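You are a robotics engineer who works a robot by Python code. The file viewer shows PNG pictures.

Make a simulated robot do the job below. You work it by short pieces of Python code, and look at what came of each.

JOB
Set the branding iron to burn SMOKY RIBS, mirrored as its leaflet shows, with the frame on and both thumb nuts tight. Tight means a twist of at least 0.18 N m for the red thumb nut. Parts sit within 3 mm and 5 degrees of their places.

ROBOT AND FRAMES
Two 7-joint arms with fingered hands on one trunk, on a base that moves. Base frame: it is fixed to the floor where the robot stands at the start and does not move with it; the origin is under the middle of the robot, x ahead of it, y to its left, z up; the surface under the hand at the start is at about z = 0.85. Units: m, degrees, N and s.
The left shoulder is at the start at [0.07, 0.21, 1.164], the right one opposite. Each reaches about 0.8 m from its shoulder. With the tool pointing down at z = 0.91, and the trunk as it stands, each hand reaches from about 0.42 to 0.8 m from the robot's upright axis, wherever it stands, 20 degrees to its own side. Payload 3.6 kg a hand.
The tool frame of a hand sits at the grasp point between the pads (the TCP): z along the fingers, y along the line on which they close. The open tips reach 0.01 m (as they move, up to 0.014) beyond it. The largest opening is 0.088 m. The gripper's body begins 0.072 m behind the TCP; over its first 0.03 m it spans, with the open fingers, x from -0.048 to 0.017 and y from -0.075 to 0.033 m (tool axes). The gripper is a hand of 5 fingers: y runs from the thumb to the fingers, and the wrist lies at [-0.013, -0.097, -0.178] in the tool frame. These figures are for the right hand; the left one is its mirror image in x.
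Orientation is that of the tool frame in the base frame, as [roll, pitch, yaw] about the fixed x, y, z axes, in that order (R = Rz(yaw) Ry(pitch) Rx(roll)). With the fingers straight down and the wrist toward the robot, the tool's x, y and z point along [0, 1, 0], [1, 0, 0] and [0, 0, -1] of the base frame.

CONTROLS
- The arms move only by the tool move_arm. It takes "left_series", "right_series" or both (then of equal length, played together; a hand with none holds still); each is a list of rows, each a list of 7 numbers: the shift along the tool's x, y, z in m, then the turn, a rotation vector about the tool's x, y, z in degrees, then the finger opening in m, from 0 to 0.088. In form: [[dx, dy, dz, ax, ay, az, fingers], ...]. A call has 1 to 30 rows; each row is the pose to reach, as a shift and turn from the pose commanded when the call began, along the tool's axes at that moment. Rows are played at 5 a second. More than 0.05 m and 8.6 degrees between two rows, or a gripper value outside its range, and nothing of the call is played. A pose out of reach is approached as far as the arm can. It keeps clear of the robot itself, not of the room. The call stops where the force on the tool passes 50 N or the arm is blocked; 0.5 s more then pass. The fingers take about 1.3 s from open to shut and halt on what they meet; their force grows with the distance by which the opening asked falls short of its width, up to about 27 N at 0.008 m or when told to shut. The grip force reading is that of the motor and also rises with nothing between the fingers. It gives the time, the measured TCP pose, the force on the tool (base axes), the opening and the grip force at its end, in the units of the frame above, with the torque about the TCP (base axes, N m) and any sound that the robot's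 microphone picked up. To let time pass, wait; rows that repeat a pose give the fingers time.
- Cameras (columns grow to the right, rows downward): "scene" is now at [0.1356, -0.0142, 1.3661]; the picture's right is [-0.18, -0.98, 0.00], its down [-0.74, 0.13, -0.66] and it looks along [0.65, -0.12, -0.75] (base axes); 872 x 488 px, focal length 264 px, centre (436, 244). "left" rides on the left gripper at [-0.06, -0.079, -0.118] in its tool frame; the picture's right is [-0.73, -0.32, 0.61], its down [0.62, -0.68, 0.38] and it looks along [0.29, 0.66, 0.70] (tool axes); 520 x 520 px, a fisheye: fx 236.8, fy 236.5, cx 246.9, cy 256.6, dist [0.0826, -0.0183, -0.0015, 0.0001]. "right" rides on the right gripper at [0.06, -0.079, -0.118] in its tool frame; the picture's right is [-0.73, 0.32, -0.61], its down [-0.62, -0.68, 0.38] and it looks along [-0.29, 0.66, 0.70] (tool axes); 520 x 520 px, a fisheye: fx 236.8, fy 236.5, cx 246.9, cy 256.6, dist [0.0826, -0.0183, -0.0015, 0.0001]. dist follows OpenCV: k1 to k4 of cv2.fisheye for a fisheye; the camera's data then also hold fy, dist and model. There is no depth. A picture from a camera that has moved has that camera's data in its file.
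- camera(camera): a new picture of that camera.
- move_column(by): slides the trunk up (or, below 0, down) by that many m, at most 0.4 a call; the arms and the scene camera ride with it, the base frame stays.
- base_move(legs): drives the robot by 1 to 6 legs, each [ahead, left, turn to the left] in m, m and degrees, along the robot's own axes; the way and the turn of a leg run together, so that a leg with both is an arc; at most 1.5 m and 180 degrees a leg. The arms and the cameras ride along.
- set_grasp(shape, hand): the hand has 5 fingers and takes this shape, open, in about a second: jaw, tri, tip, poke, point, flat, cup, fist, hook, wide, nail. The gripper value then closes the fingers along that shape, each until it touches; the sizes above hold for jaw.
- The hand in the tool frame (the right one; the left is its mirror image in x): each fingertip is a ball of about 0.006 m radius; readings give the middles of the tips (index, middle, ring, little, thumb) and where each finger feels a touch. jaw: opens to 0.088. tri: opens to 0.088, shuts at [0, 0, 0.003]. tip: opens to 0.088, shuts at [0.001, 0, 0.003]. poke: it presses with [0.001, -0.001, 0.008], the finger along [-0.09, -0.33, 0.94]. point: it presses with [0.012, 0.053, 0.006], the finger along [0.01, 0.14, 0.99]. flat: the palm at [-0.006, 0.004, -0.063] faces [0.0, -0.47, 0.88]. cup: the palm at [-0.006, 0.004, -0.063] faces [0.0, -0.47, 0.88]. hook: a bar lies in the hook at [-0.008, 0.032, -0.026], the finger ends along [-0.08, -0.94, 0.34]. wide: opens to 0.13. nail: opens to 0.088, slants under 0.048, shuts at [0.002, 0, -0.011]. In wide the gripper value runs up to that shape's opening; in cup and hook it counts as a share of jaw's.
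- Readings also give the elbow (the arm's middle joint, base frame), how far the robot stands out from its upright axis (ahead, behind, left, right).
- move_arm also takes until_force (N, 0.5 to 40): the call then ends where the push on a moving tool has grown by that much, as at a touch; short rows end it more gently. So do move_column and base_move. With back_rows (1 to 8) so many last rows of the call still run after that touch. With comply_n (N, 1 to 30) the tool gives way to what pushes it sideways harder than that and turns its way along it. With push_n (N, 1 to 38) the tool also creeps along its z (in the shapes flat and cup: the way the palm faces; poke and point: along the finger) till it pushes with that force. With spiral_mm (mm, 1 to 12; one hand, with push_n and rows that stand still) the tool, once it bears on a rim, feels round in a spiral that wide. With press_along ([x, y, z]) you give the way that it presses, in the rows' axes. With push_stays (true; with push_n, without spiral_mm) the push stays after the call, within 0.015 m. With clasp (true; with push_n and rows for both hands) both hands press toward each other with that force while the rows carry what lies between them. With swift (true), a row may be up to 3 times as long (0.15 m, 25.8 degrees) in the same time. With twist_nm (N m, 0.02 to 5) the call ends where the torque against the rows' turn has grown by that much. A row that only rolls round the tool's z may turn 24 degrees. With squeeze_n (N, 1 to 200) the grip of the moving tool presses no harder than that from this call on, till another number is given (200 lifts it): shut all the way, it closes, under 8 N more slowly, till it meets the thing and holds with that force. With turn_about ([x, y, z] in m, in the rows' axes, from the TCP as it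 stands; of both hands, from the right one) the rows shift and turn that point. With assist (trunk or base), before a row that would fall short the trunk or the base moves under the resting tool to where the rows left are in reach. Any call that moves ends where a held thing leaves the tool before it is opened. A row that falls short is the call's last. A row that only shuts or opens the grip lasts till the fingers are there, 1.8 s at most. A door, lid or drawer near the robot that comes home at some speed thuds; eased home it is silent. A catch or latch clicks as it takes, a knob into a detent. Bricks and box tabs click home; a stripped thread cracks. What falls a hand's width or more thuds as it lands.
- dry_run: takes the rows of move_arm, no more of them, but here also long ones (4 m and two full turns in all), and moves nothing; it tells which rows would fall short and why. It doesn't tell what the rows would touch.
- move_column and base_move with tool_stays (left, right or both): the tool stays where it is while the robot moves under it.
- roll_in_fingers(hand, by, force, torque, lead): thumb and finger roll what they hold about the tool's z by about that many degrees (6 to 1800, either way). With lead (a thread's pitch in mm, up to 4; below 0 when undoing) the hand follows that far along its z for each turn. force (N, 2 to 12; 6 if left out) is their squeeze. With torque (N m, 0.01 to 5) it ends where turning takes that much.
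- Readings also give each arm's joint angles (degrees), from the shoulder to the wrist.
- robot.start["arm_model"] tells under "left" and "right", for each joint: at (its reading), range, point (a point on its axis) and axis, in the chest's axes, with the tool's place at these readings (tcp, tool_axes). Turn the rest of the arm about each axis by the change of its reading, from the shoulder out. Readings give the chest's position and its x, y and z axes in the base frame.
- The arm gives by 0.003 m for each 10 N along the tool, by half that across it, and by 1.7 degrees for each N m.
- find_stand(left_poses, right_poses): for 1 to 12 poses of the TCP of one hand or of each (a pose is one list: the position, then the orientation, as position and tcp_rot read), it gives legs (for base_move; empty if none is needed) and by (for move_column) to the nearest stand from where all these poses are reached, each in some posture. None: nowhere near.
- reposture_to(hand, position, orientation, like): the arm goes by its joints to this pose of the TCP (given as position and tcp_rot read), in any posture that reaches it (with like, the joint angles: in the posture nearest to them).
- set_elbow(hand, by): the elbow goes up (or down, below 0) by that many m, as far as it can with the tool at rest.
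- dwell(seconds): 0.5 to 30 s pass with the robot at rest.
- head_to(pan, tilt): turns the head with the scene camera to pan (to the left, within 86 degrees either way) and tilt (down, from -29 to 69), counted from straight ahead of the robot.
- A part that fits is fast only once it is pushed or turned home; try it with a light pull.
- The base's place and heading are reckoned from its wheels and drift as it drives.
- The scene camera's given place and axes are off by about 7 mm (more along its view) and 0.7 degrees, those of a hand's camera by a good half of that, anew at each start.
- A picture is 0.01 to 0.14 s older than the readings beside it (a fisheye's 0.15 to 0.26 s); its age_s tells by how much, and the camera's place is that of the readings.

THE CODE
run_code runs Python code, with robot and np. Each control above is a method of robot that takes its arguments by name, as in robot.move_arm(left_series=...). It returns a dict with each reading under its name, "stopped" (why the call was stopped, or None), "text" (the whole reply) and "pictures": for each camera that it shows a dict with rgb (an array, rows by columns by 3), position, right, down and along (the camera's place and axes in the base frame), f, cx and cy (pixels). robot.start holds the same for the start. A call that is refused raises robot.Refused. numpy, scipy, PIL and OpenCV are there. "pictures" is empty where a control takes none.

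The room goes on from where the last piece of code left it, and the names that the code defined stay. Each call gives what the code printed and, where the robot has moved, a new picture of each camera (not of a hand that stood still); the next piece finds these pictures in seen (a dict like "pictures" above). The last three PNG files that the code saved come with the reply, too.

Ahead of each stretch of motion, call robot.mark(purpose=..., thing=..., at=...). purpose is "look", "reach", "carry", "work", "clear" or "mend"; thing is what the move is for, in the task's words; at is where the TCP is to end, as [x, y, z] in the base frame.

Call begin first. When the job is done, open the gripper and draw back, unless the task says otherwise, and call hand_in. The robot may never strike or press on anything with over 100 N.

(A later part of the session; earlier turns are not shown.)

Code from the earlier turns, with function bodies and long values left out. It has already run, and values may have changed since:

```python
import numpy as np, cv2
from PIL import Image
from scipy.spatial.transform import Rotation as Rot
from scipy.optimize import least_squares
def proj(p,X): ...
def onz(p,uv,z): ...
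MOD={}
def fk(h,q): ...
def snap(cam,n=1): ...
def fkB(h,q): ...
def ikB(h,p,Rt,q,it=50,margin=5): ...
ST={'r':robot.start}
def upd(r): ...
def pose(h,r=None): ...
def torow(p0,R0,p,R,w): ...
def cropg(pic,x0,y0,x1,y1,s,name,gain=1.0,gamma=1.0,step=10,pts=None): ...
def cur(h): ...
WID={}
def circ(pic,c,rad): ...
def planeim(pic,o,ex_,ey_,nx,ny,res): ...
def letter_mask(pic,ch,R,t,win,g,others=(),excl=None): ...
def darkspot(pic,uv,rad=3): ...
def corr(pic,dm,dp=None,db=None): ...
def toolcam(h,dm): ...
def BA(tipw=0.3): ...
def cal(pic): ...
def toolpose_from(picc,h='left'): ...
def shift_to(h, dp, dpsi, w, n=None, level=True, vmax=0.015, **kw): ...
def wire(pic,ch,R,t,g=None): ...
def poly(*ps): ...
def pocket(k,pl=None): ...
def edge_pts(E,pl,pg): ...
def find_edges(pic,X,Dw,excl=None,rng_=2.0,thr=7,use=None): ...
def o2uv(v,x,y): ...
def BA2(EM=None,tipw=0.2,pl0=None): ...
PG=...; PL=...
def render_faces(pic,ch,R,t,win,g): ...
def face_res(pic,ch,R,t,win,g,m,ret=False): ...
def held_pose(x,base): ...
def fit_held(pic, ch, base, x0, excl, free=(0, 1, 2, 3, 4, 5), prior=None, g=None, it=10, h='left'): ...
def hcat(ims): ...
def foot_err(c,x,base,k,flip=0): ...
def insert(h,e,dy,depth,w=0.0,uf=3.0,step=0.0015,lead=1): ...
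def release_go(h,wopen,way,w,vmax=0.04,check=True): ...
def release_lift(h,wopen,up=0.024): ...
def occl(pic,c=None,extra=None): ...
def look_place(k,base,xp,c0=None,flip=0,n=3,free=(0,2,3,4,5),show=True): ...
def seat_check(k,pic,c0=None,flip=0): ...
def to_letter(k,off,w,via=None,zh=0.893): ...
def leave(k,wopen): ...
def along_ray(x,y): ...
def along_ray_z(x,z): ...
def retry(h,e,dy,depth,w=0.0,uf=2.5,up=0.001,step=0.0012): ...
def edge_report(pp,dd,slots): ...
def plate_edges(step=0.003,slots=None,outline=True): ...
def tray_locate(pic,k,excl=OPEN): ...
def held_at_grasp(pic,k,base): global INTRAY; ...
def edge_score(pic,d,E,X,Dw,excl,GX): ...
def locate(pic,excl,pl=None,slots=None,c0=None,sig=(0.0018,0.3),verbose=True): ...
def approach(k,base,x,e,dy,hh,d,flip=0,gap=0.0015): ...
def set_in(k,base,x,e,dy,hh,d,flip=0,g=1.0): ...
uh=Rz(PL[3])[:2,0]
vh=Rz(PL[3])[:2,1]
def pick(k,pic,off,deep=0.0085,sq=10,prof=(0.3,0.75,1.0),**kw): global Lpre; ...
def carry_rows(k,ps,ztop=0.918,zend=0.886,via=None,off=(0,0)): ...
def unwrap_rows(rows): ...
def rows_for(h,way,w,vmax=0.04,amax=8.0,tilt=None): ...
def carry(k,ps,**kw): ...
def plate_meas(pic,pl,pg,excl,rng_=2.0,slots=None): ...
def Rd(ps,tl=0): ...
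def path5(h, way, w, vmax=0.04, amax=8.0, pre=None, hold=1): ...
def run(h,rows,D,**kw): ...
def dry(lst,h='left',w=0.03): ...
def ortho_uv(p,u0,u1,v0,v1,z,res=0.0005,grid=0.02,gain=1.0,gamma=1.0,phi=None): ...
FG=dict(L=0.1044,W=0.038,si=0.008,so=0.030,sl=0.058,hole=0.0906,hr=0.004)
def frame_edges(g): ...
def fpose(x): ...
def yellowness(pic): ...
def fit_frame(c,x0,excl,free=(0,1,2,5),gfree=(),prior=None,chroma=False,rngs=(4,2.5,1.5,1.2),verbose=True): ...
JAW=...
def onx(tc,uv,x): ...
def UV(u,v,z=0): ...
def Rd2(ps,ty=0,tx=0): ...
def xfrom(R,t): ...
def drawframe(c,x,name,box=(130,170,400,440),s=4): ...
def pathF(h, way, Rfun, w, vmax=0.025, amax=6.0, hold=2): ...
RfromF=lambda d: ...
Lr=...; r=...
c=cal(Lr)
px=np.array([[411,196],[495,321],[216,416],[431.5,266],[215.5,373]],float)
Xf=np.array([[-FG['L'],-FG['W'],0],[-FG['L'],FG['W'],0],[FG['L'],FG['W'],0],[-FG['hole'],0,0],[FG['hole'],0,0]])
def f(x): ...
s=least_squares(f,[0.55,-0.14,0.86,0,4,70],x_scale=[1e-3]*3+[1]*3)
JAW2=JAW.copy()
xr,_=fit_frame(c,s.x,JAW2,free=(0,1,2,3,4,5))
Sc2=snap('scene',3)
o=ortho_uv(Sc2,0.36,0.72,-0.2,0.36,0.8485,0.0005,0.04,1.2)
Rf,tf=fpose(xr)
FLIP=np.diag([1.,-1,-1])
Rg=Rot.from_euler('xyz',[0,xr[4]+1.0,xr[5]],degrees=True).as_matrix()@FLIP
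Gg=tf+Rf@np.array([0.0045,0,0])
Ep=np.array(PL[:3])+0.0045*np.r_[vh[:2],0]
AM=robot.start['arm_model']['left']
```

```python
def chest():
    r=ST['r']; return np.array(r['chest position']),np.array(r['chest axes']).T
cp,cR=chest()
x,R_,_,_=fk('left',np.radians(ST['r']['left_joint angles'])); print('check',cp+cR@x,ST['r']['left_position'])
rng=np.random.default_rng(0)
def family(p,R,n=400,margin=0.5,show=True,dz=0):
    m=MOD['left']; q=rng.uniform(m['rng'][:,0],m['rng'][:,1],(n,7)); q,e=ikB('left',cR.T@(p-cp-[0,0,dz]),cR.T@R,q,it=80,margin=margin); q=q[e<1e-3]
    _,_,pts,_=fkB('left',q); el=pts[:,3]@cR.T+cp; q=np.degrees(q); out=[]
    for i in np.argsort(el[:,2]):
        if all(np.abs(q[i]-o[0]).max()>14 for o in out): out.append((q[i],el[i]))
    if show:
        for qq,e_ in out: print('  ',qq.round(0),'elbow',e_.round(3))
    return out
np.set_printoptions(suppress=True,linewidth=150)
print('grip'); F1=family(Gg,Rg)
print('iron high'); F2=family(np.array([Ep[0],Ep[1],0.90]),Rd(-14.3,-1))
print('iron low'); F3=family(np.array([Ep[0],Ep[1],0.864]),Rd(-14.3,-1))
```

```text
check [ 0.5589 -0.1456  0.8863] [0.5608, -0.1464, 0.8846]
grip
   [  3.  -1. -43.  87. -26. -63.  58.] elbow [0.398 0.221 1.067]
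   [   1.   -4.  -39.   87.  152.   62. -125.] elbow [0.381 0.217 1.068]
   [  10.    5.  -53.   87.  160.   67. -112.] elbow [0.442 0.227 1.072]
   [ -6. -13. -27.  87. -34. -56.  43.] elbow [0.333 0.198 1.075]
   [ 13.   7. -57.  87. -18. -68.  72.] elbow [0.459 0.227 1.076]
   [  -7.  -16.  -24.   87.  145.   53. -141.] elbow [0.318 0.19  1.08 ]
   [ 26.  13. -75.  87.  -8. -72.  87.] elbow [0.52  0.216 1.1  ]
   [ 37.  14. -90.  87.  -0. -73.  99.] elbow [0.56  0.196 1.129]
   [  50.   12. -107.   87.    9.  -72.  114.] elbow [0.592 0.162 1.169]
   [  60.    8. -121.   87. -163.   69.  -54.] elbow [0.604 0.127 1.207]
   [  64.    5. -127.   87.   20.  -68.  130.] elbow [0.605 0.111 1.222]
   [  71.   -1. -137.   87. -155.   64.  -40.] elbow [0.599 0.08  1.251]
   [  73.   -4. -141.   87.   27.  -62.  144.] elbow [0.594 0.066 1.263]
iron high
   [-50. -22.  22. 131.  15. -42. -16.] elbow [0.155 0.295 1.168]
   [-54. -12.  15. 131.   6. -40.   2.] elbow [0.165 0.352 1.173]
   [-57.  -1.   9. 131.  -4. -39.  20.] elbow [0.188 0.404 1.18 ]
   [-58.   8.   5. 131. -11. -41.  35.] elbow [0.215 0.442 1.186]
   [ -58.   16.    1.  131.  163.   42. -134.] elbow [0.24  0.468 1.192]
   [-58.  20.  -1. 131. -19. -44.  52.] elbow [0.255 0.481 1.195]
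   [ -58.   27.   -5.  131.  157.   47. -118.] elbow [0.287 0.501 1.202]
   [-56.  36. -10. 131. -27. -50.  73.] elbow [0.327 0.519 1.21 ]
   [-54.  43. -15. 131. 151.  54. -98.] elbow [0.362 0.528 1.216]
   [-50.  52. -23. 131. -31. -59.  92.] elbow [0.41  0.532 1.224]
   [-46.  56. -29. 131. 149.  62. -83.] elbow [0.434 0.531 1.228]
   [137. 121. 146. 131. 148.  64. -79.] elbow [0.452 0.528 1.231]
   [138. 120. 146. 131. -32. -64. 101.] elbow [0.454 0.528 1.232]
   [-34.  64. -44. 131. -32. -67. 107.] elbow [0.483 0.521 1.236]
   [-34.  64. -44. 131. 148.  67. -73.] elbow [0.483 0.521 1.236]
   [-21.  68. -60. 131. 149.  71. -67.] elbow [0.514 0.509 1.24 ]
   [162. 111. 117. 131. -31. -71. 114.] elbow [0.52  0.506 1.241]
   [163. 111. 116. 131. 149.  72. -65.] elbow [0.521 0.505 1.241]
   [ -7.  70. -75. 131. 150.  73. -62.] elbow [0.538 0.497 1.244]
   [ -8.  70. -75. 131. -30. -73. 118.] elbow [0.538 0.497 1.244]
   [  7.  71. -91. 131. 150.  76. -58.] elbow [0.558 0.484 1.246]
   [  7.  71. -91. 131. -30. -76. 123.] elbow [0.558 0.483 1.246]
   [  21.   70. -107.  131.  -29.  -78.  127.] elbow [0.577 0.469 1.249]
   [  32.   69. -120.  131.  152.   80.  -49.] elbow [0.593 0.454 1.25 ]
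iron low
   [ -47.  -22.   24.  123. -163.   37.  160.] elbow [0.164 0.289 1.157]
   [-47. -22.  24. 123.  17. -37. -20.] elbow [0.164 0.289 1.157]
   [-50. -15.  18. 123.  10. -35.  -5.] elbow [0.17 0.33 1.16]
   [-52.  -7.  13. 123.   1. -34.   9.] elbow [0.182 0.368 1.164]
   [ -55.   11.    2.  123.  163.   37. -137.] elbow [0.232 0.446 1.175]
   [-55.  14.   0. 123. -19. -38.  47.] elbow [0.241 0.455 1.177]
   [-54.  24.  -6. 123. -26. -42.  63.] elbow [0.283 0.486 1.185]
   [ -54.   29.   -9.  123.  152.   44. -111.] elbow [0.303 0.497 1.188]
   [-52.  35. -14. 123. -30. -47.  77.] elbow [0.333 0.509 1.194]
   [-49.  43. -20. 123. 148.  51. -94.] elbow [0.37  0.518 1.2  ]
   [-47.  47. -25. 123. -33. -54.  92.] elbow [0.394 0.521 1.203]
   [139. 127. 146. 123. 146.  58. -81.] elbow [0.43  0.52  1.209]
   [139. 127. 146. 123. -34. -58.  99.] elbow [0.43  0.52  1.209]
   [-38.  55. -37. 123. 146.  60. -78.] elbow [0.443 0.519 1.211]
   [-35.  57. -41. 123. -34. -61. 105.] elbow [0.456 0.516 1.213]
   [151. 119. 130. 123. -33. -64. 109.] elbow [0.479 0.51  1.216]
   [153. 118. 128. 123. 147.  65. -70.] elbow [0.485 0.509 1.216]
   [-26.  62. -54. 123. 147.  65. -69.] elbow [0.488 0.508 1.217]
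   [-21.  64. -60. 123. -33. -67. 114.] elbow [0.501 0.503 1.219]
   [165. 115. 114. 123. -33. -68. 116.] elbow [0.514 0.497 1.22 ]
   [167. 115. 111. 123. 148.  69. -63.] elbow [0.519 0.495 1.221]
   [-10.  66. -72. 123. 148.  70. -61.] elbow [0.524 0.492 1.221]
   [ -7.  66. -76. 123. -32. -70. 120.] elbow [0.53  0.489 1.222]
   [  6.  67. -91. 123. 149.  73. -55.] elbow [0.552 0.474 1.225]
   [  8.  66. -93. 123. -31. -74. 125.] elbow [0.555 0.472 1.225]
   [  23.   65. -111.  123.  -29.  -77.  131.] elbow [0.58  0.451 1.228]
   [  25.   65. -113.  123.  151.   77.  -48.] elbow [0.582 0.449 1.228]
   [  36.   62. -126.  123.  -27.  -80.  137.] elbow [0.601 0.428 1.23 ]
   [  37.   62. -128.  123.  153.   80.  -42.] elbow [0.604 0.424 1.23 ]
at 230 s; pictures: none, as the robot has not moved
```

```python
robot.mark(purpose='mend',thing='frame',at=[*map(float,Gg)])
p0,R0_=pose('left'); e0=Rot.from_matrix(R0_@FLIP).as_euler('xyz',degrees=True); e1=Rot.from_matrix(Rg@FLIP).as_euler('xyz',degrees=True)
RE=lambda d: Rot.from_euler('xyz',d[3:6],degrees=True).as_matrix()@FLIP
way=[[*p0,*e0],[*(Gg+[0,0,0.020]),*e1]]
rows,D=pathF('left',way,RE,[0.07,0.086,0.086,0.086],vmax=0.02,amax=6,hold=1)
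t=robot.dry_run(left_series=rows)['text'].split('\n')[0]; print(len(rows),t)
r=upd(robot.move_arm(left_series=rows)); WID['left']=0.086; print(r['stopped'],r['left_position'],r['left_tcp_rot'],r['left_joint angles'],r['left_elbow'])
def rest(): return dry([[*Gg,0,Rg],[*(Gg+[0,0,0.03]),-26],[*UV(0.52,0.08,0.905),-22],[*UV(0.48,0.22,0.905),-17],[Ep[0],Ep[1],0.90,-14.3],[Ep[0],Ep[1],0.865,-14.3]])
print(rest())
```

```text
6 every row is in reach
None [0.5295, -0.1366, 0.8831] [-179.9, 5.9, 61.6] [59.1, 10.7, -115.8, 91.9, 15.2, -73.1, 121.0] [0.61, 0.141, 1.2038]
every row is in reach
at 233 s; pictures: scene, left
```

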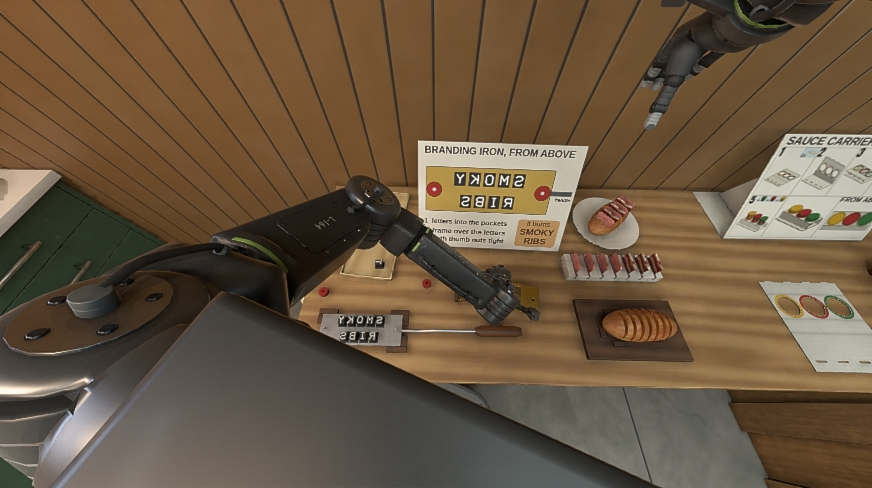

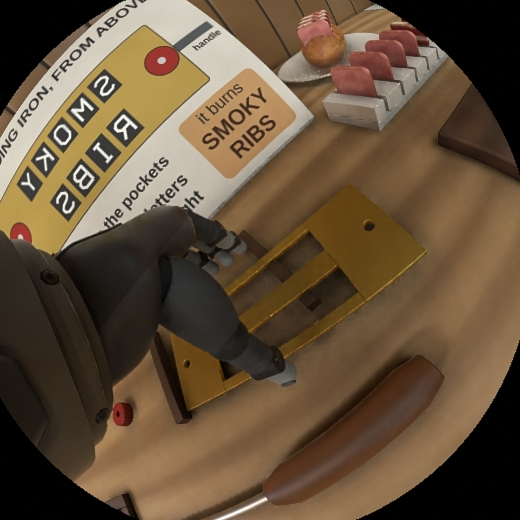

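```python
r=upd(robot.set_elbow(hand='left',by=-0.085)); print(r['stopped'],r['left_position'],r['left_tcp_rot'],r['left_joint angles'],r['left_elbow'])
print(rest())
Lp=snap('left',3); c=cal(Lp); p,R=pose('left')
xp,_=fit_frame(c,xr,JAW,free=(0,1,2,3,4,5),rngs=(6,4,2.5,1.5,1.2))
Rf,tf=fpose(xp)
print('tips in frame axes\n',((np.array(r['left_fingertips'])@R.T+p-tf)@Rf*1000).round(1))
o=ortho_uv(c,0.46,0.66,-0.12,0.14,0.861,0.00025,0.01,1.8); Image.fromarray(o).save('a.png')
```

```text
None [0.5295, -0.138, 0.8837] [-180.0, 5.8, 61.7] [35.8, 15.1, -86.3, 91.9, -0.7, -76.3, 95.7] [0.5608, 0.207, 1.1275]
every row is in reach
frame [ 0.5272 -0.1407  0.8658  0.1124  3.8152 63.8957] n 114 rms 0.32 {}
tips in frame axes
 [[ -4.4 -49.1  17. ]
 [  9.2 -50.7  15. ]
 [ 23.6 -50.9  17.5]
 [ 36.9 -49.9  33.7]
 [  3.3  48.8  18. ]]
at 239 s; pictures: scene, a.png
```

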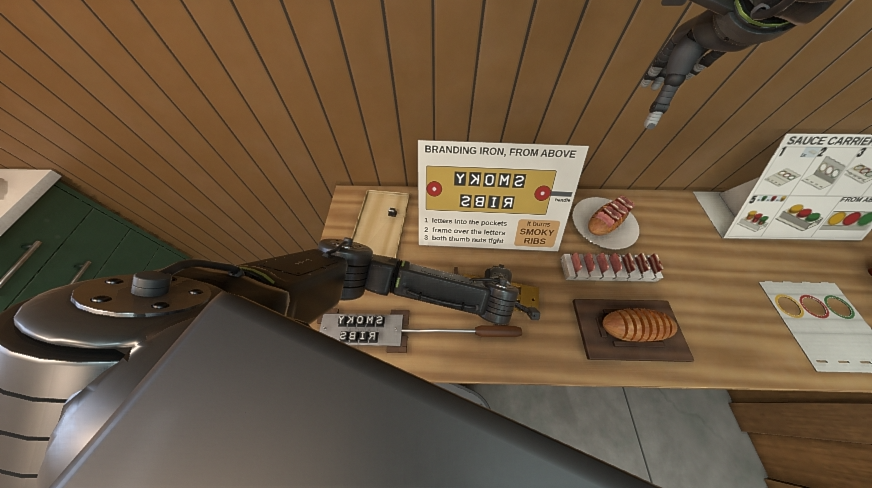

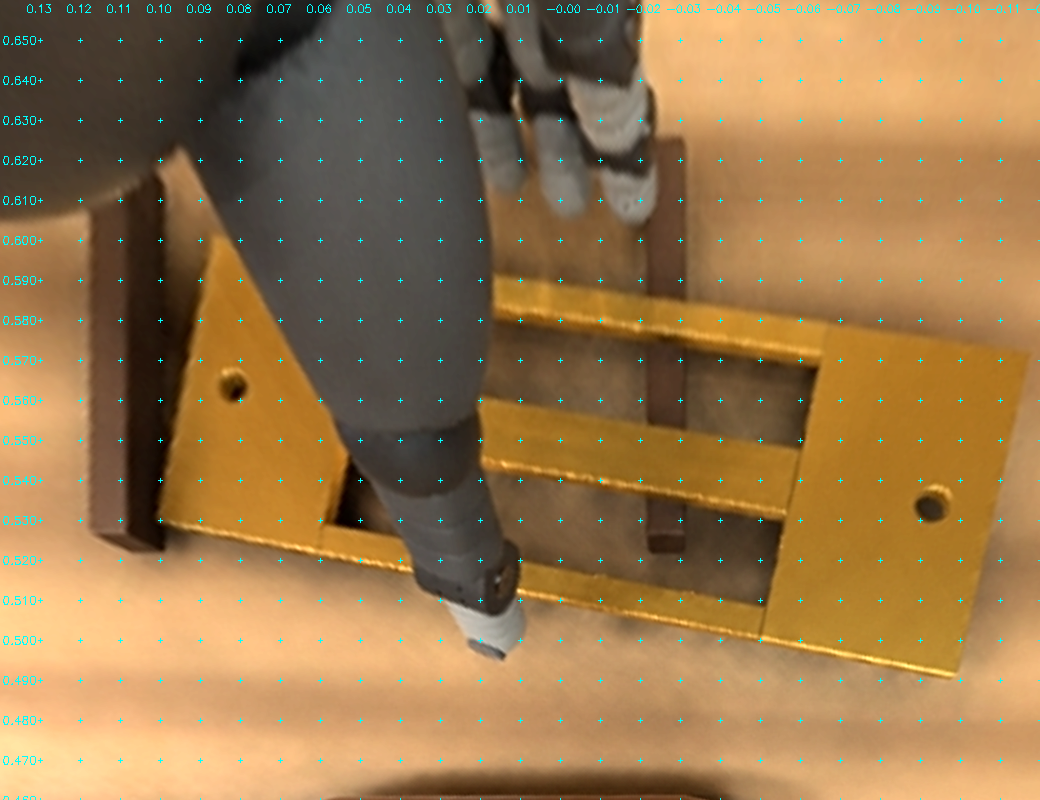

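```python
Rf,tf=fpose(xp)
Rg=Rot.from_euler('xyz',[0,xp[4]+1.0,xp[5]+0.5],degrees=True).as_matrix()@FLIP
Gg=tf+Rf@np.array([0.0055,0,-0.002]); Gg[2]+=0.0003
robot.mark(purpose='reach',thing='frame',at=[*map(float,Gg)])
p0,R0_=pose('left'); e0=Rot.from_matrix(R0_@FLIP).as_euler('xyz',degrees=True); e1=Rot.from_matrix(Rg@FLIP).as_euler('xyz',degrees=True)
rows=[]
for s in (0.1,0.25,0.45,0.62,0.76,0.88,0.96,1.0,1.0):
    k=min(1,2.2*s); rows.append(torow(p0,R0_,np.r_[(p0+(Gg-p0)*k)[:2],p0[2]+(Gg[2]-p0[2])*s],RE(np.r_[0,0,0,e0+(e1-e0)*k]),0.084))
r=upd(robot.move_arm(left_series=rows,until_force=3)); WID['left']=0.084; print(r['stopped']); print(r['text'][:560])
Lp2=snap('left',3); c=cal(Lp2); p,R=pose('left')
xp2,_=fit_frame(c,xp,JAW,free=(0,1,2,3,4,5),rngs=(6,4,2.5,1.5,1.2))
Rf,tf=fpose(xp2)
print('tips in frame axes\n',((np.array(r['left_fingertips'])@R.T+p-tf)@Rf*1000).round(1))
Image.fromarray(cv2.resize(Lp2['rgb'],None,fx=2,fy=2,interpolation=cv2.INTER_CUBIC)).save('a.png')
```

```text
None
time_s: 241.5
left_position: [0.5322, -0.1326, 0.8629]
left_tcp_rot: [179.9, 4.7, 64.0]
left_ft_force: [-0.4, -0.7, -0.4]
left_moment: [-0.04, 0.01, 0.0]
left_width: 0.0776
left_finger_force: 0.1
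left_shape: jaw
left_fingertips: [[-0.0053, 0.0476, 0.0027], [0.0093, 0.048, 0.0039], [0.0231, 0.048, 0.0], [0.0358, 0.0456, -0.0148], [-0.0001, -0.0501, 0.0014]]
left_joint angles: [34.1, 13.4, -86.4, 87.3, -2.8, -75.7, 97.8]
left_elbow: [0.5492, 0.2006, 1.1173]
right_position: [0.5973, -0.2769, 1.3419]
right_tcp_rot: [-179.9, -0.1, 54.6]
right_ft_force: [0.1, 
frame [ 0.5277 -0.1414  0.8637 -0.5109  3.6876 63.7453] n 82 rms 0.29 {}
tips in frame axes
 [[  4.8 -47.7  -3.1]
 [ 19.4 -48.   -4.6]
 [ 33.3 -48.   -0.9]
 [ 46.2 -45.6  13.7]
 [  9.6  50.   -1.2]]
at 243 s; pictures: scene, left, a.png
```

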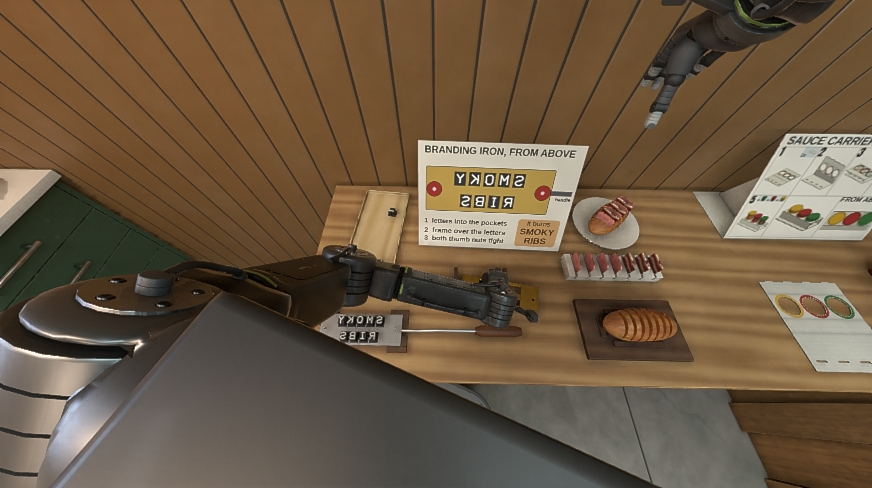

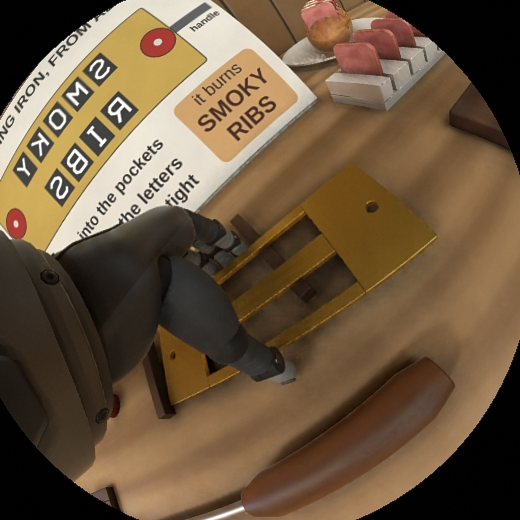

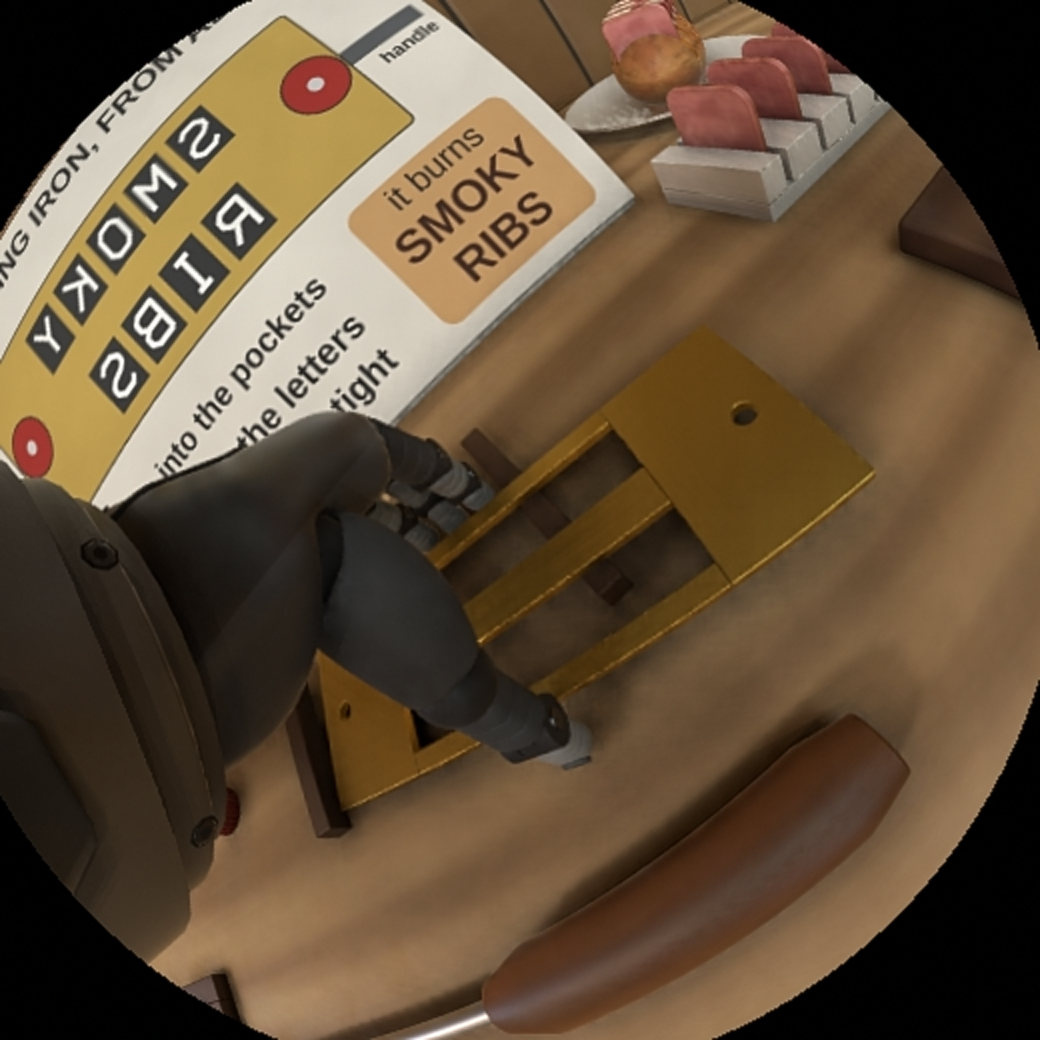

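```python
d=np.array([-0.0045,0.0006,0.0016])
rows=[[*map(float,d*s),0,0,0,w] for s,w in ((0.4,0.080),(0.8,0.080),(1,0.080),(1,0.080))]
r=upd(robot.move_arm(left_series=rows,until_force=3)); print(r['stopped']); print(r['text'][:560])
Lp3=snap('left',3); c=cal(Lp3); p,R=pose('left')
xp3,_=fit_frame(c,xp2,JAW,free=(0,1,2,3,4,5),rngs=(6,4,2.5,1.5,1.2))
Rf,tf=fpose(xp3); T=((np.array(r['left_fingertips'])@R.T+p-tf)@Rf*1000).round(1)
print('tips in frame axes\n',T)
```

```text
None
time_s: 246.4
left_position: [0.53, -0.1385, 0.8618]
left_tcp_rot: [179.9, 4.7, 64.0]
left_ft_force: [-0.2, 0.5, 0.6]
left_moment: [0.0, -0.04, 0.05]
left_width: 0.0792
left_finger_force: 0.0
left_shape: jaw
left_fingertips: [[-0.0046, 0.0456, 0.0027], [0.0091, 0.0458, 0.0028], [0.0227, 0.046, 0.0006], [0.0357, 0.044, -0.0138], [-0.0004, -0.0463, 0.001]]
left_touch: [[-0.0099, 0.0458, 0.0032], -, -, -, -]
left_joint angles: [34.0, 12.6, -86.3, 86.3, -2.9, -75.4, 97.8]
left_elbow: [0.5485, 0.1942, 1.1191]
right_position: [0.5973, -0.2768, 1.3419]
right_tc
frame [ 0.5309 -0.1382  0.8628 -1.1023  5.0566 63.2409] n 87 rms 0.23 {}
tips in frame axes
 [[ -4.6 -44.9  -4.5]
 [  9.1 -44.9  -4.5]
 [ 22.7 -45.   -2.3]
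 [ 35.6 -43.1  12.3]
 [ -1.6  47.   -1.3]]
at 246 s; pictures: scene, left
```

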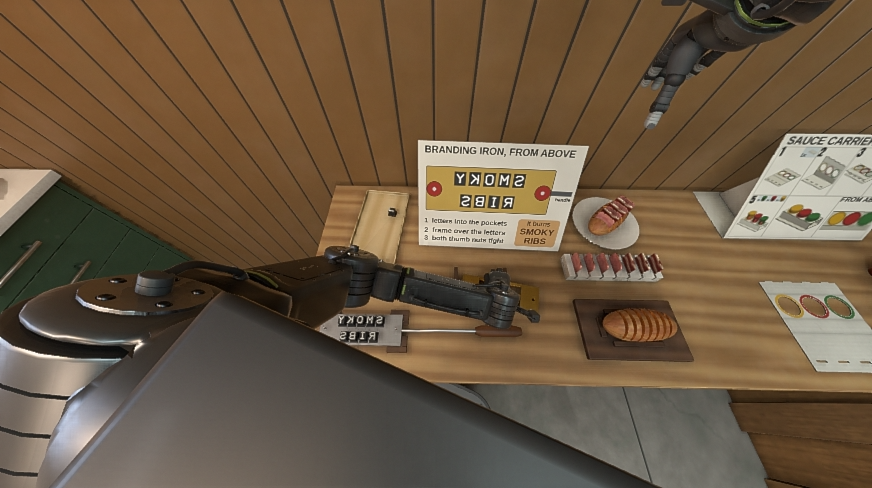

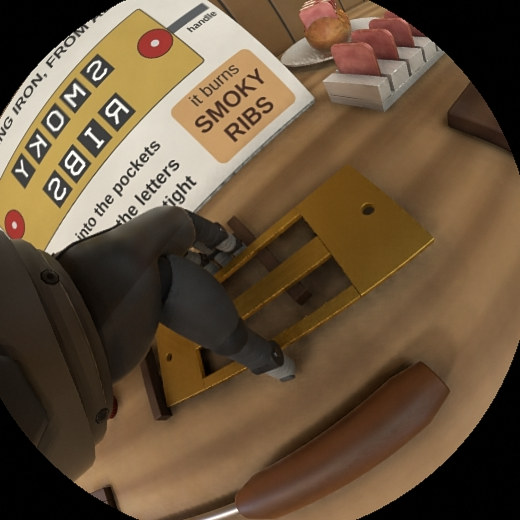

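```python
r=upd(robot.move_arm(left_series=[[0.0003,0,0.0006,0,0,0,0.076]]+[[0.0003,0,0.0006,0,0,0,0.061]]*3,squeeze_n=200)); WID['left']=0.061
print(r['stopped']); print(r['text'][:640])
```

```text
None
time_s: 247.6
left_position: [0.5295, -0.1389, 0.8613]
left_tcp_rot: [179.8, 4.9, 64.0]
left_ft_force: [-0.6, 0.8, 0.8]
left_mean force: [-0.5, 1.41, 1.02]
left_moment: [-0.03, -0.1, 0.04]
left_width: 0.0753
left_finger_force: 27.4
left_shape: jaw
left_fingertips: [[-0.0055, 0.0429, 0.0041], [0.0089, 0.042, 0.0042], [0.0235, 0.0437, 0.0011], [0.036, 0.0401, -0.012], [-0.0007, -0.0398, 0.0037]]
left_touch: [[-0.005, 0.04, -0.0015], [0.0097, 0.0393, 0.0024], [0.0226, 0.0398, 0.0], -, [-0.0014, -0.036, -0.0009]]
left_joint angles: [34.0, 12.5, -86.4, 86.1, -3.0, -75.3, 97.8]
left_elbow: [0.545, 0.1945, 1.1181]
right_position: [0.5973,
at 248 s; pictures: scene, left
```

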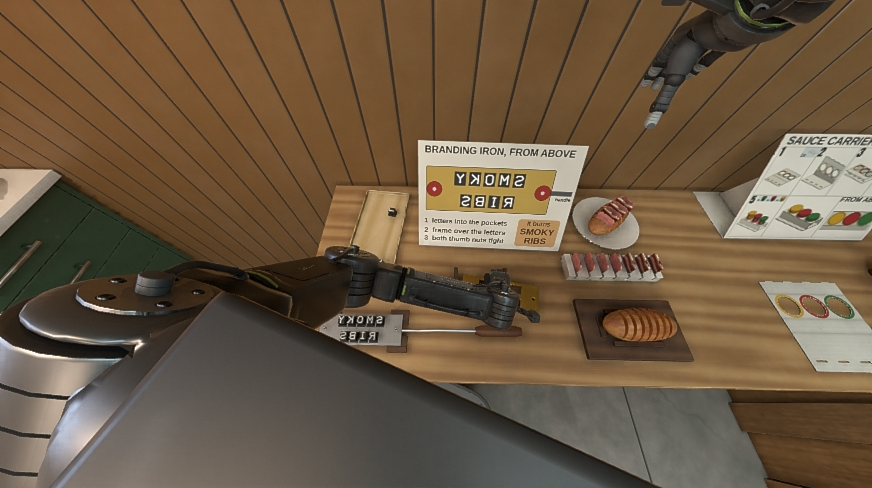

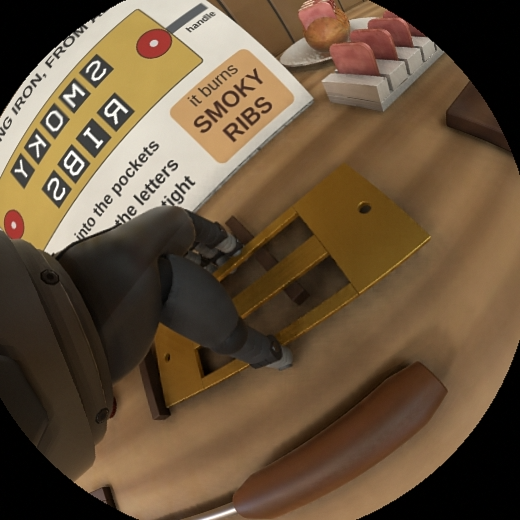

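```python
robot.mark(purpose='carry',thing='frame',at=[0.5216,0.2365,0.866])
p0,R0_=pose('left'); e0=Rot.from_matrix(R0_@FLIP).as_euler('xyz',degrees=True)
rows=[torow(p0,R0_,p0+UV(0,dv,dz),RE(np.r_[0,0,0,e0[0],e0[1]-4.6*k,e0[2]]),0.061) for dv,dz,k in ((0,0.002,0.05),(0,0.005,0.2),(-0.0005,0.010,0.45),(-0.001,0.016,0.75),(-0.001,0.022,0.95),(-0.001,0.026,1),(-0.001,0.027,1),(-0.001,0.027,1),(-0.001,0.027,1))]
r=upd(robot.move_arm(left_series=rows)); print(r['stopped']); print(r['text'][:640])
Lq=snap('left',4); c=cal(Lq); p,R=pose('left')
x0=xfrom(R@FLIP,p+R@np.array([-0.003,0.002,-0.002])); print('expected',x0)
xq,_=fit_frame(c,x0,JAW,free=(0,1,2,3,4,5),rngs=(10,6,4,2.5,1.5,1.2))
xq,_=fit_frame(c,xq,JAW,free=(0,1,2,3,4,5))
Rf,tf=fpose(xq); print('in tool',R.T@(tf-p),Rot.from_matrix(FLIP@R.T@Rf).as_euler('xyz',degrees=True))
drawframe(c,xq,'a.png',box=(130,140,460,440),s=3)
```

```text
None
time_s: 249.8
left_position: [0.5285, -0.1411, 0.8884]
left_tcp_rot: [180.0, 0.1, 64.4]
left_ft_force: [-0.4, 0.2, -2.6]
left_mean force: [-0.16, -0.07, -3.1]
left_moment: [0.0, -0.01, 0.03]
left_width: 0.0753
left_finger_force: 26.9
left_shape: jaw
left_fingertips: [[-0.0055, 0.0429, 0.0041], [0.0089, 0.042, 0.0042], [0.0235, 0.0437, 0.0011], [0.036, 0.0401, -0.012], [0.0012, -0.0407, 0.0036]]
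left_touch: [[-0.006, 0.0391, -0.0022], [0.0085, 0.0389, -0.0009], [0.0234, 0.0399, -0.0016], -, [0.0008, -0.0361, -0.0008]]
left_joint angles: [18.5, 6.0, -63.4, 89.1, -16.4, -81.0, 74.7]
left_elbow: [0.4773, 0.2057, 1.0831]
right_position: 
expected [ 0.529  -0.1447  0.8904 -0.      0.1    64.4   ]
frame [ 0.5256 -0.1421  0.8916 -0.6145 -4.2528 64.4395] n 70 rms 0.28 {}
frame [ 0.5256 -0.1421  0.8916 -0.6145 -4.2528 64.4397] n 70 rms 0.28 {}
in tool [-0.0022 -0.0022 -0.0032] [-0.6145 -4.3528  0.0397]
at 250 s; pictures: scene, left, a.png
```

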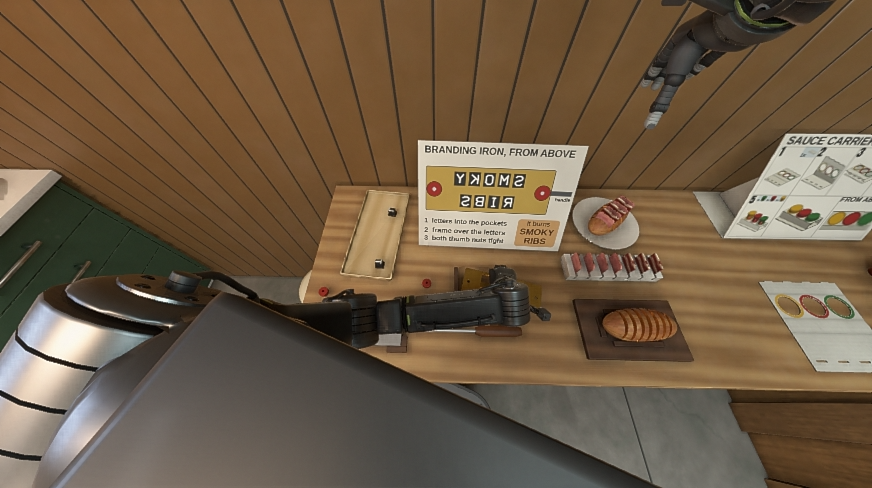

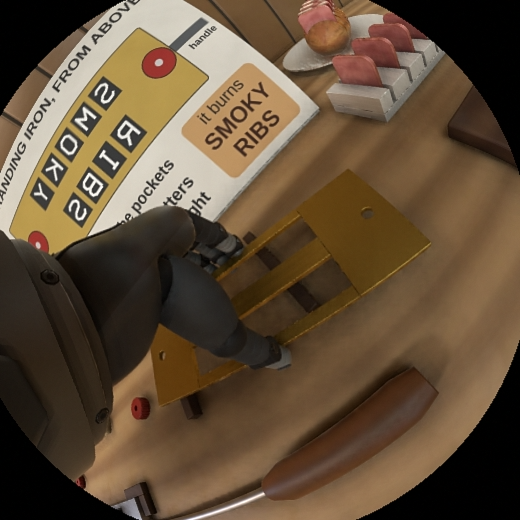

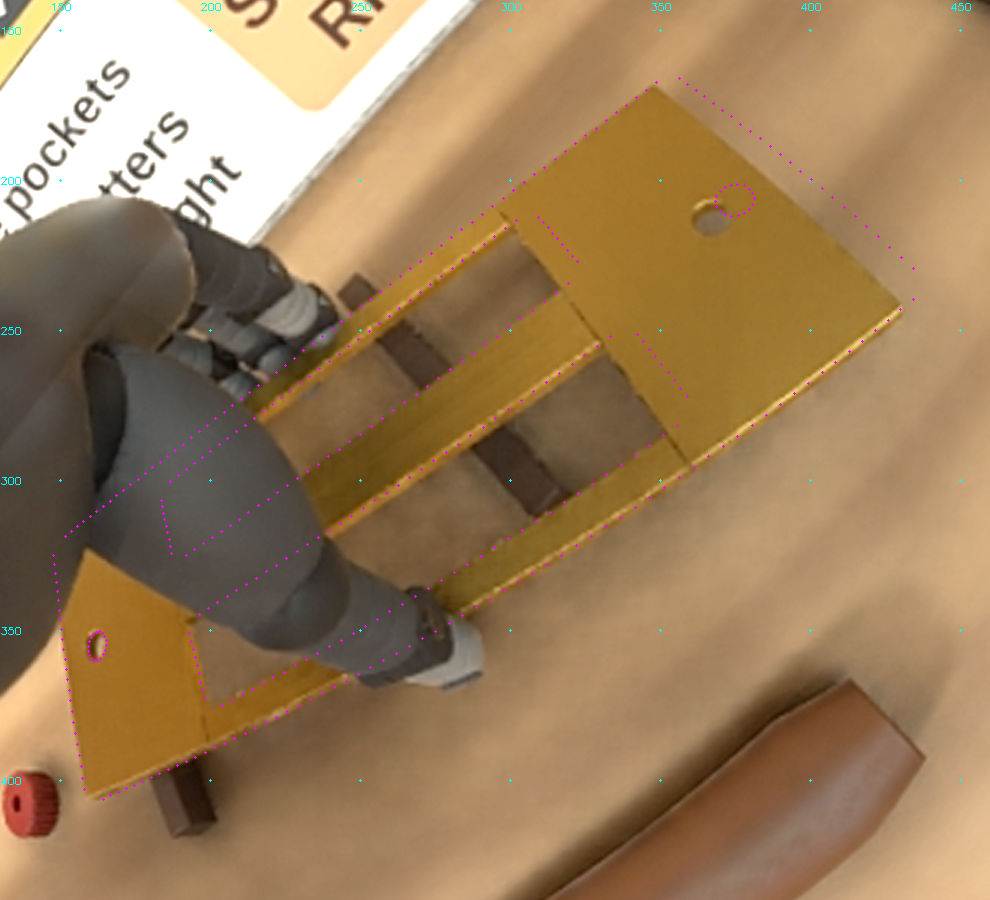

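```python
def pnp_frame(c,px,x0,Xf=Xf):
    s=least_squares(lambda x:(proj(c,Xf@fpose(x)[0].T+x[:3])-px).ravel(),x0,x_scale=[1e-3]*3+[1]*3); print('pnp',s.x,s.fun.round(1)); return s.x
px=np.array([[348.5,168],[430,242.5],[159.5,404.5],[366.5,212],[162,355]],float)
x0=pnp_frame(c,px,xq)
for ch in (False,True):
    xq,_=fit_frame(c,x0,JAW,free=(0,1,2,3,4,5),chroma=ch,rngs=(2.5,1.5,1.2))
    Rf,tf=fpose(xq); print('in tool',R.T@(tf-p),Rot.from_matrix(FLIP@R.T@Rf).as_euler('xyz',degrees=True))
drawframe(c,xq,'a.png',box=(130,140,460,440),s=3)
```

```text
pnp [ 0.5304 -0.1379  0.8889 -1.1368 -2.9681 63.3515] [-0.9  0.1  0.4 -0.1 -0.1  0.5  0.3  0.4  0.3 -0.9]
frame [ 0.5295 -0.1372  0.8898 -0.9814 -2.7676 63.3749] n 103 rms 0.28 {}
in tool [ 0.004  -0.0008 -0.0014] [-0.9796 -2.8675 -1.0252]
frame [ 0.5295 -0.1365  0.8899 -0.1626 -2.1728 63.2751] n 134 rms 0.39 {}
in tool [ 0.0046 -0.0011 -0.0015] [-0.1607 -2.2728 -1.125 ]
at 250 s; pictures: a.png
```

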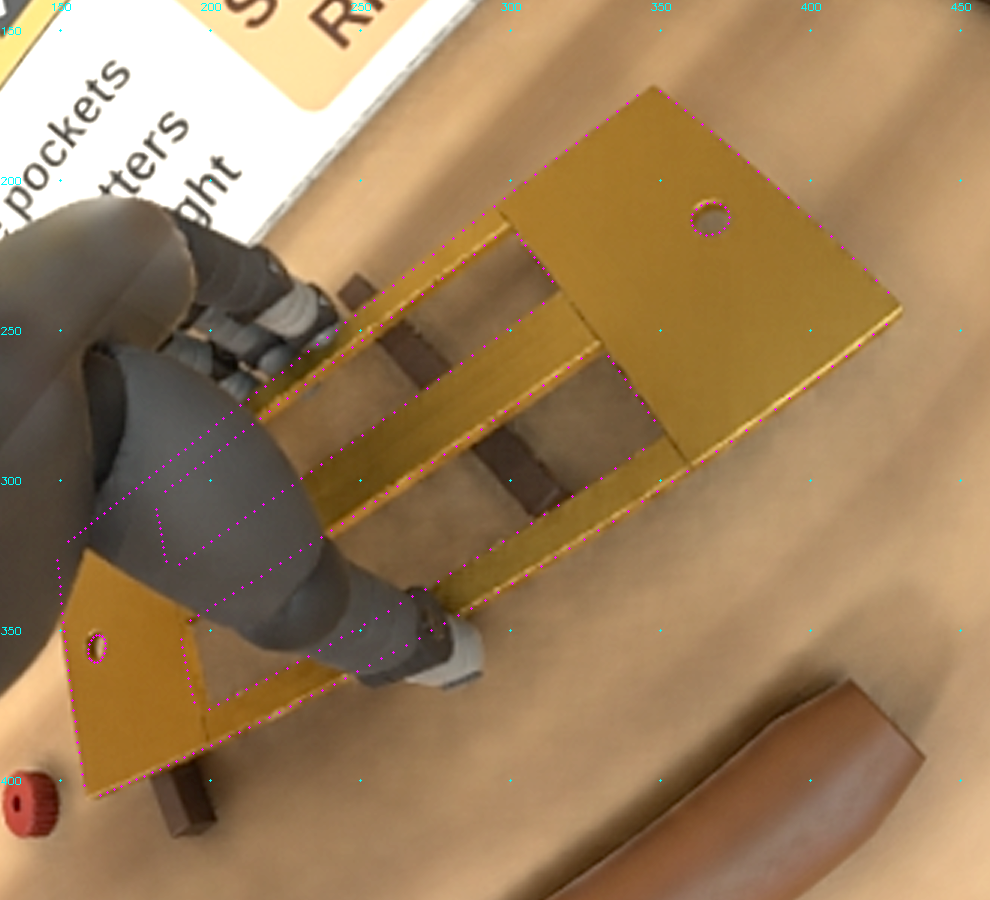

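```python
xq=np.array([0.5295,-0.137,0.8898,-0.7,-2.6,63.33])
p,R=pose('left'); Rf,tf=fpose(xq); Rrel=R.T@Rf; trel=R.T@(tf-p)
RfromF=lambda d: Rot.from_euler('xyz',d[3:6],degrees=True).as_matrix()@Rrel.T
HD=PL[3]+90; Rend=RfromF(np.array([0,0,0,0,0,HD])); pend=np.array([PL[0],PL[1],0.9005])-Rend@trel
way=[[*p,*xq[3:]],[*UV(0.535,0.05,0.898),-0.4,-1,66],[*UV(0.48,0.2,0.905),0,0,72],[*UV(0.451,0.31,0.904),0,0,75.3],[*pend,0,0,HD]]
rows,D=pathF('left',way,RfromF,0.061,vmax=0.028); print(len(rows),pend)
low=[torow(p,R,pend-[0,0,0.035],Rend,0.061)]
t=robot.dry_run(left_series=rows+low)['text'].split('\n')[0]; print(t)
if 'every row is in reach' in t:
    r=upd(robot.move_arm(left_series=rows)); print(r['stopped']); print(r['text'][:640])
    Li=snap('left',4)
    Image.fromarray(cv2.resize(Li['rgb'],None,fx=2,fy=2,interpolation=cv2.INTER_CUBIC)).save('a.png')
```

```text
18 [0.5215 0.2322 0.8993]
every row is in reach
None
time_s: 254.2
left_position: [0.5212, 0.2357, 0.8964]
left_tcp_rot: [-179.4, 3.0, 76.4]
left_ft_force: [0.0, -0.8, -3.3]
left_mean force: [-0.19, 0.12, -3.5]
left_moment: [0.03, -0.01, -0.03]
left_width: 0.0748
left_finger_force: 26.6
left_shape: jaw
left_fingertips: [[-0.0047, 0.0424, 0.0037], [0.0089, 0.042, 0.0042], [0.0235, 0.0437, 0.0011], [0.036, 0.0401, -0.012], [0.0012, -0.0407, 0.0036]]
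left_touch: [[-0.005, 0.0391, -0.0019], [0.0092, 0.0398, -0.0009], [0.0226, 0.0404, -0.0019], -, [0.0, -0.0371, -0.0008]]
left_joint angles: [-55.3, 37.7, -11.8, 131.2, -26.6, -50.8, 76.6]
left_elbow: [0.3368, 0.5211, 1.2067]
right_position:
at 254 s; pictures: scene, left, a.png
```

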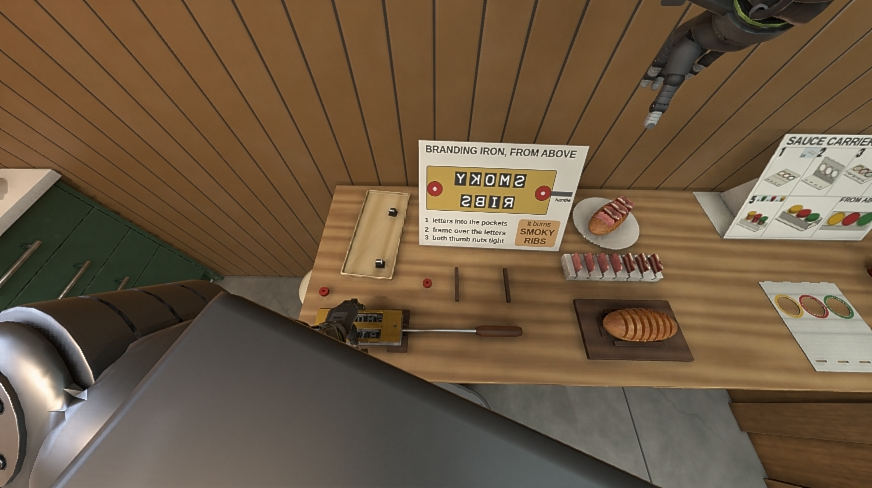

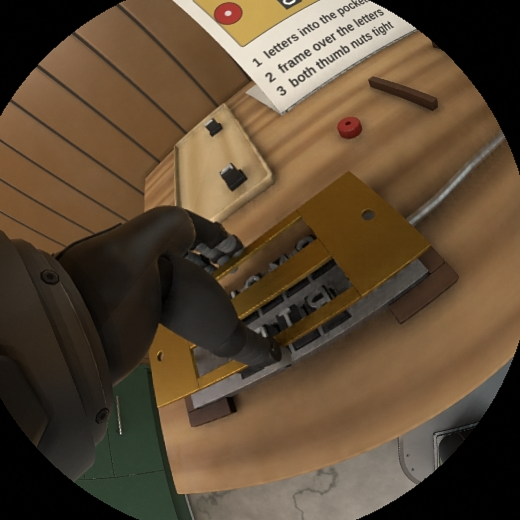

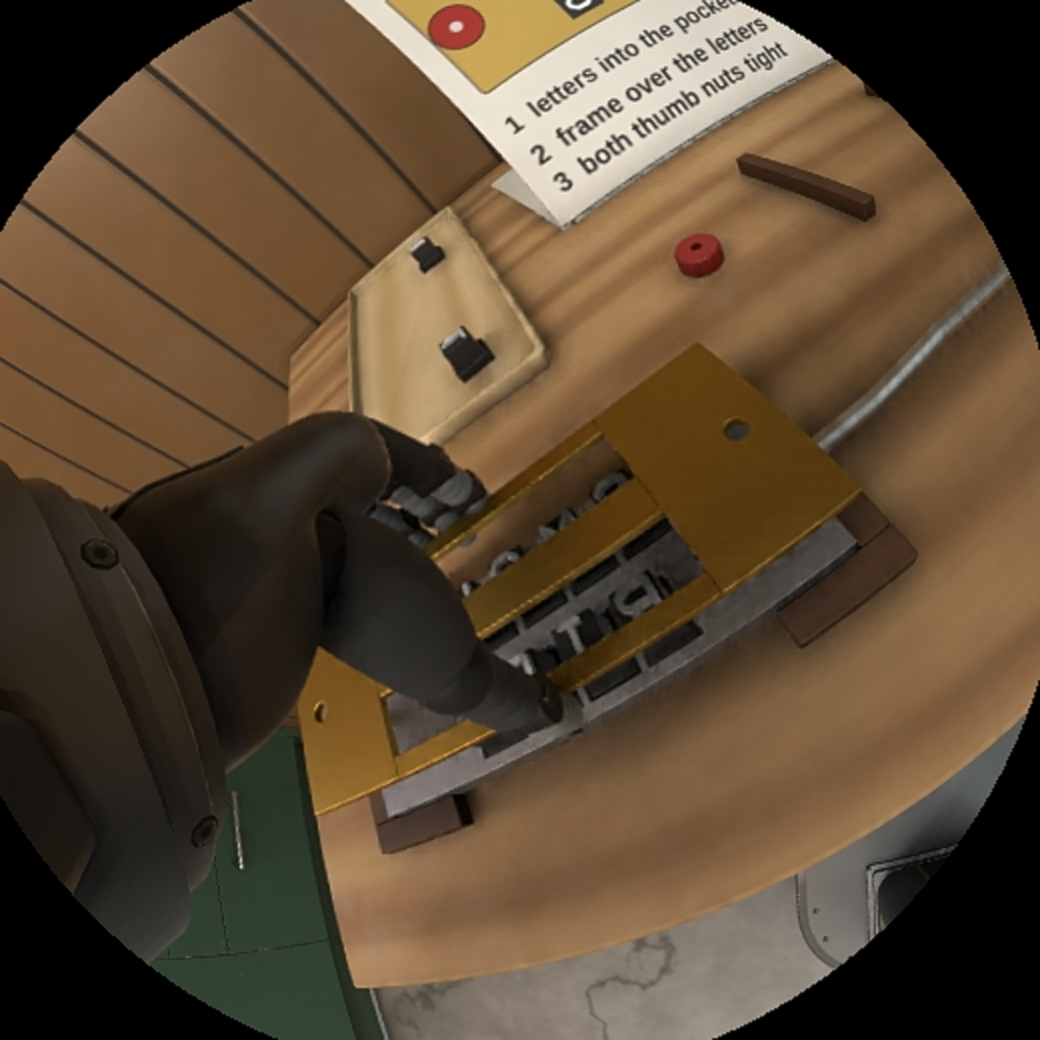

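```python
print(PG)
Li=snap('left',10)
c=cal(Li); p,R=pose('left')
x0=xfrom(R@Rrel,p+R@trel)
xi,_=fit_frame(c,x0,JAW,free=(0,1,2,3,4,5),rngs=(2.5,1.5,1.2))
xi2,_=fit_frame(c,x0,JAW,free=(0,1,2,3,4,5),rngs=(2.5,1.5,1.2),chroma=True)
cropg(Li,140,160,470,440,4,'a.png',gain=2.2,gamma=0.75,step=20)
```

```text
{'L': np.float64(0.10443127966467855), 'W': np.float64(0.038503809804785835), 'pitch': np.float64(0.024095775322732185), 'ro': np.float64(0.01906981520385068), 'pw': np.float64(0.010717509769354122), 'pl': np.float64(0.013551669180014268), 'stud': 0.0905}
frame [ 0.523   0.2375  0.8987 -0.6197 -1.5499 76.0314] n 112 rms 0.28 {}
frame [ 0.5226  0.2387  0.8992  0.1019 -0.6169 75.4289] n 119 rms 0.43 {}
at 254 s; pictures: a.png
```

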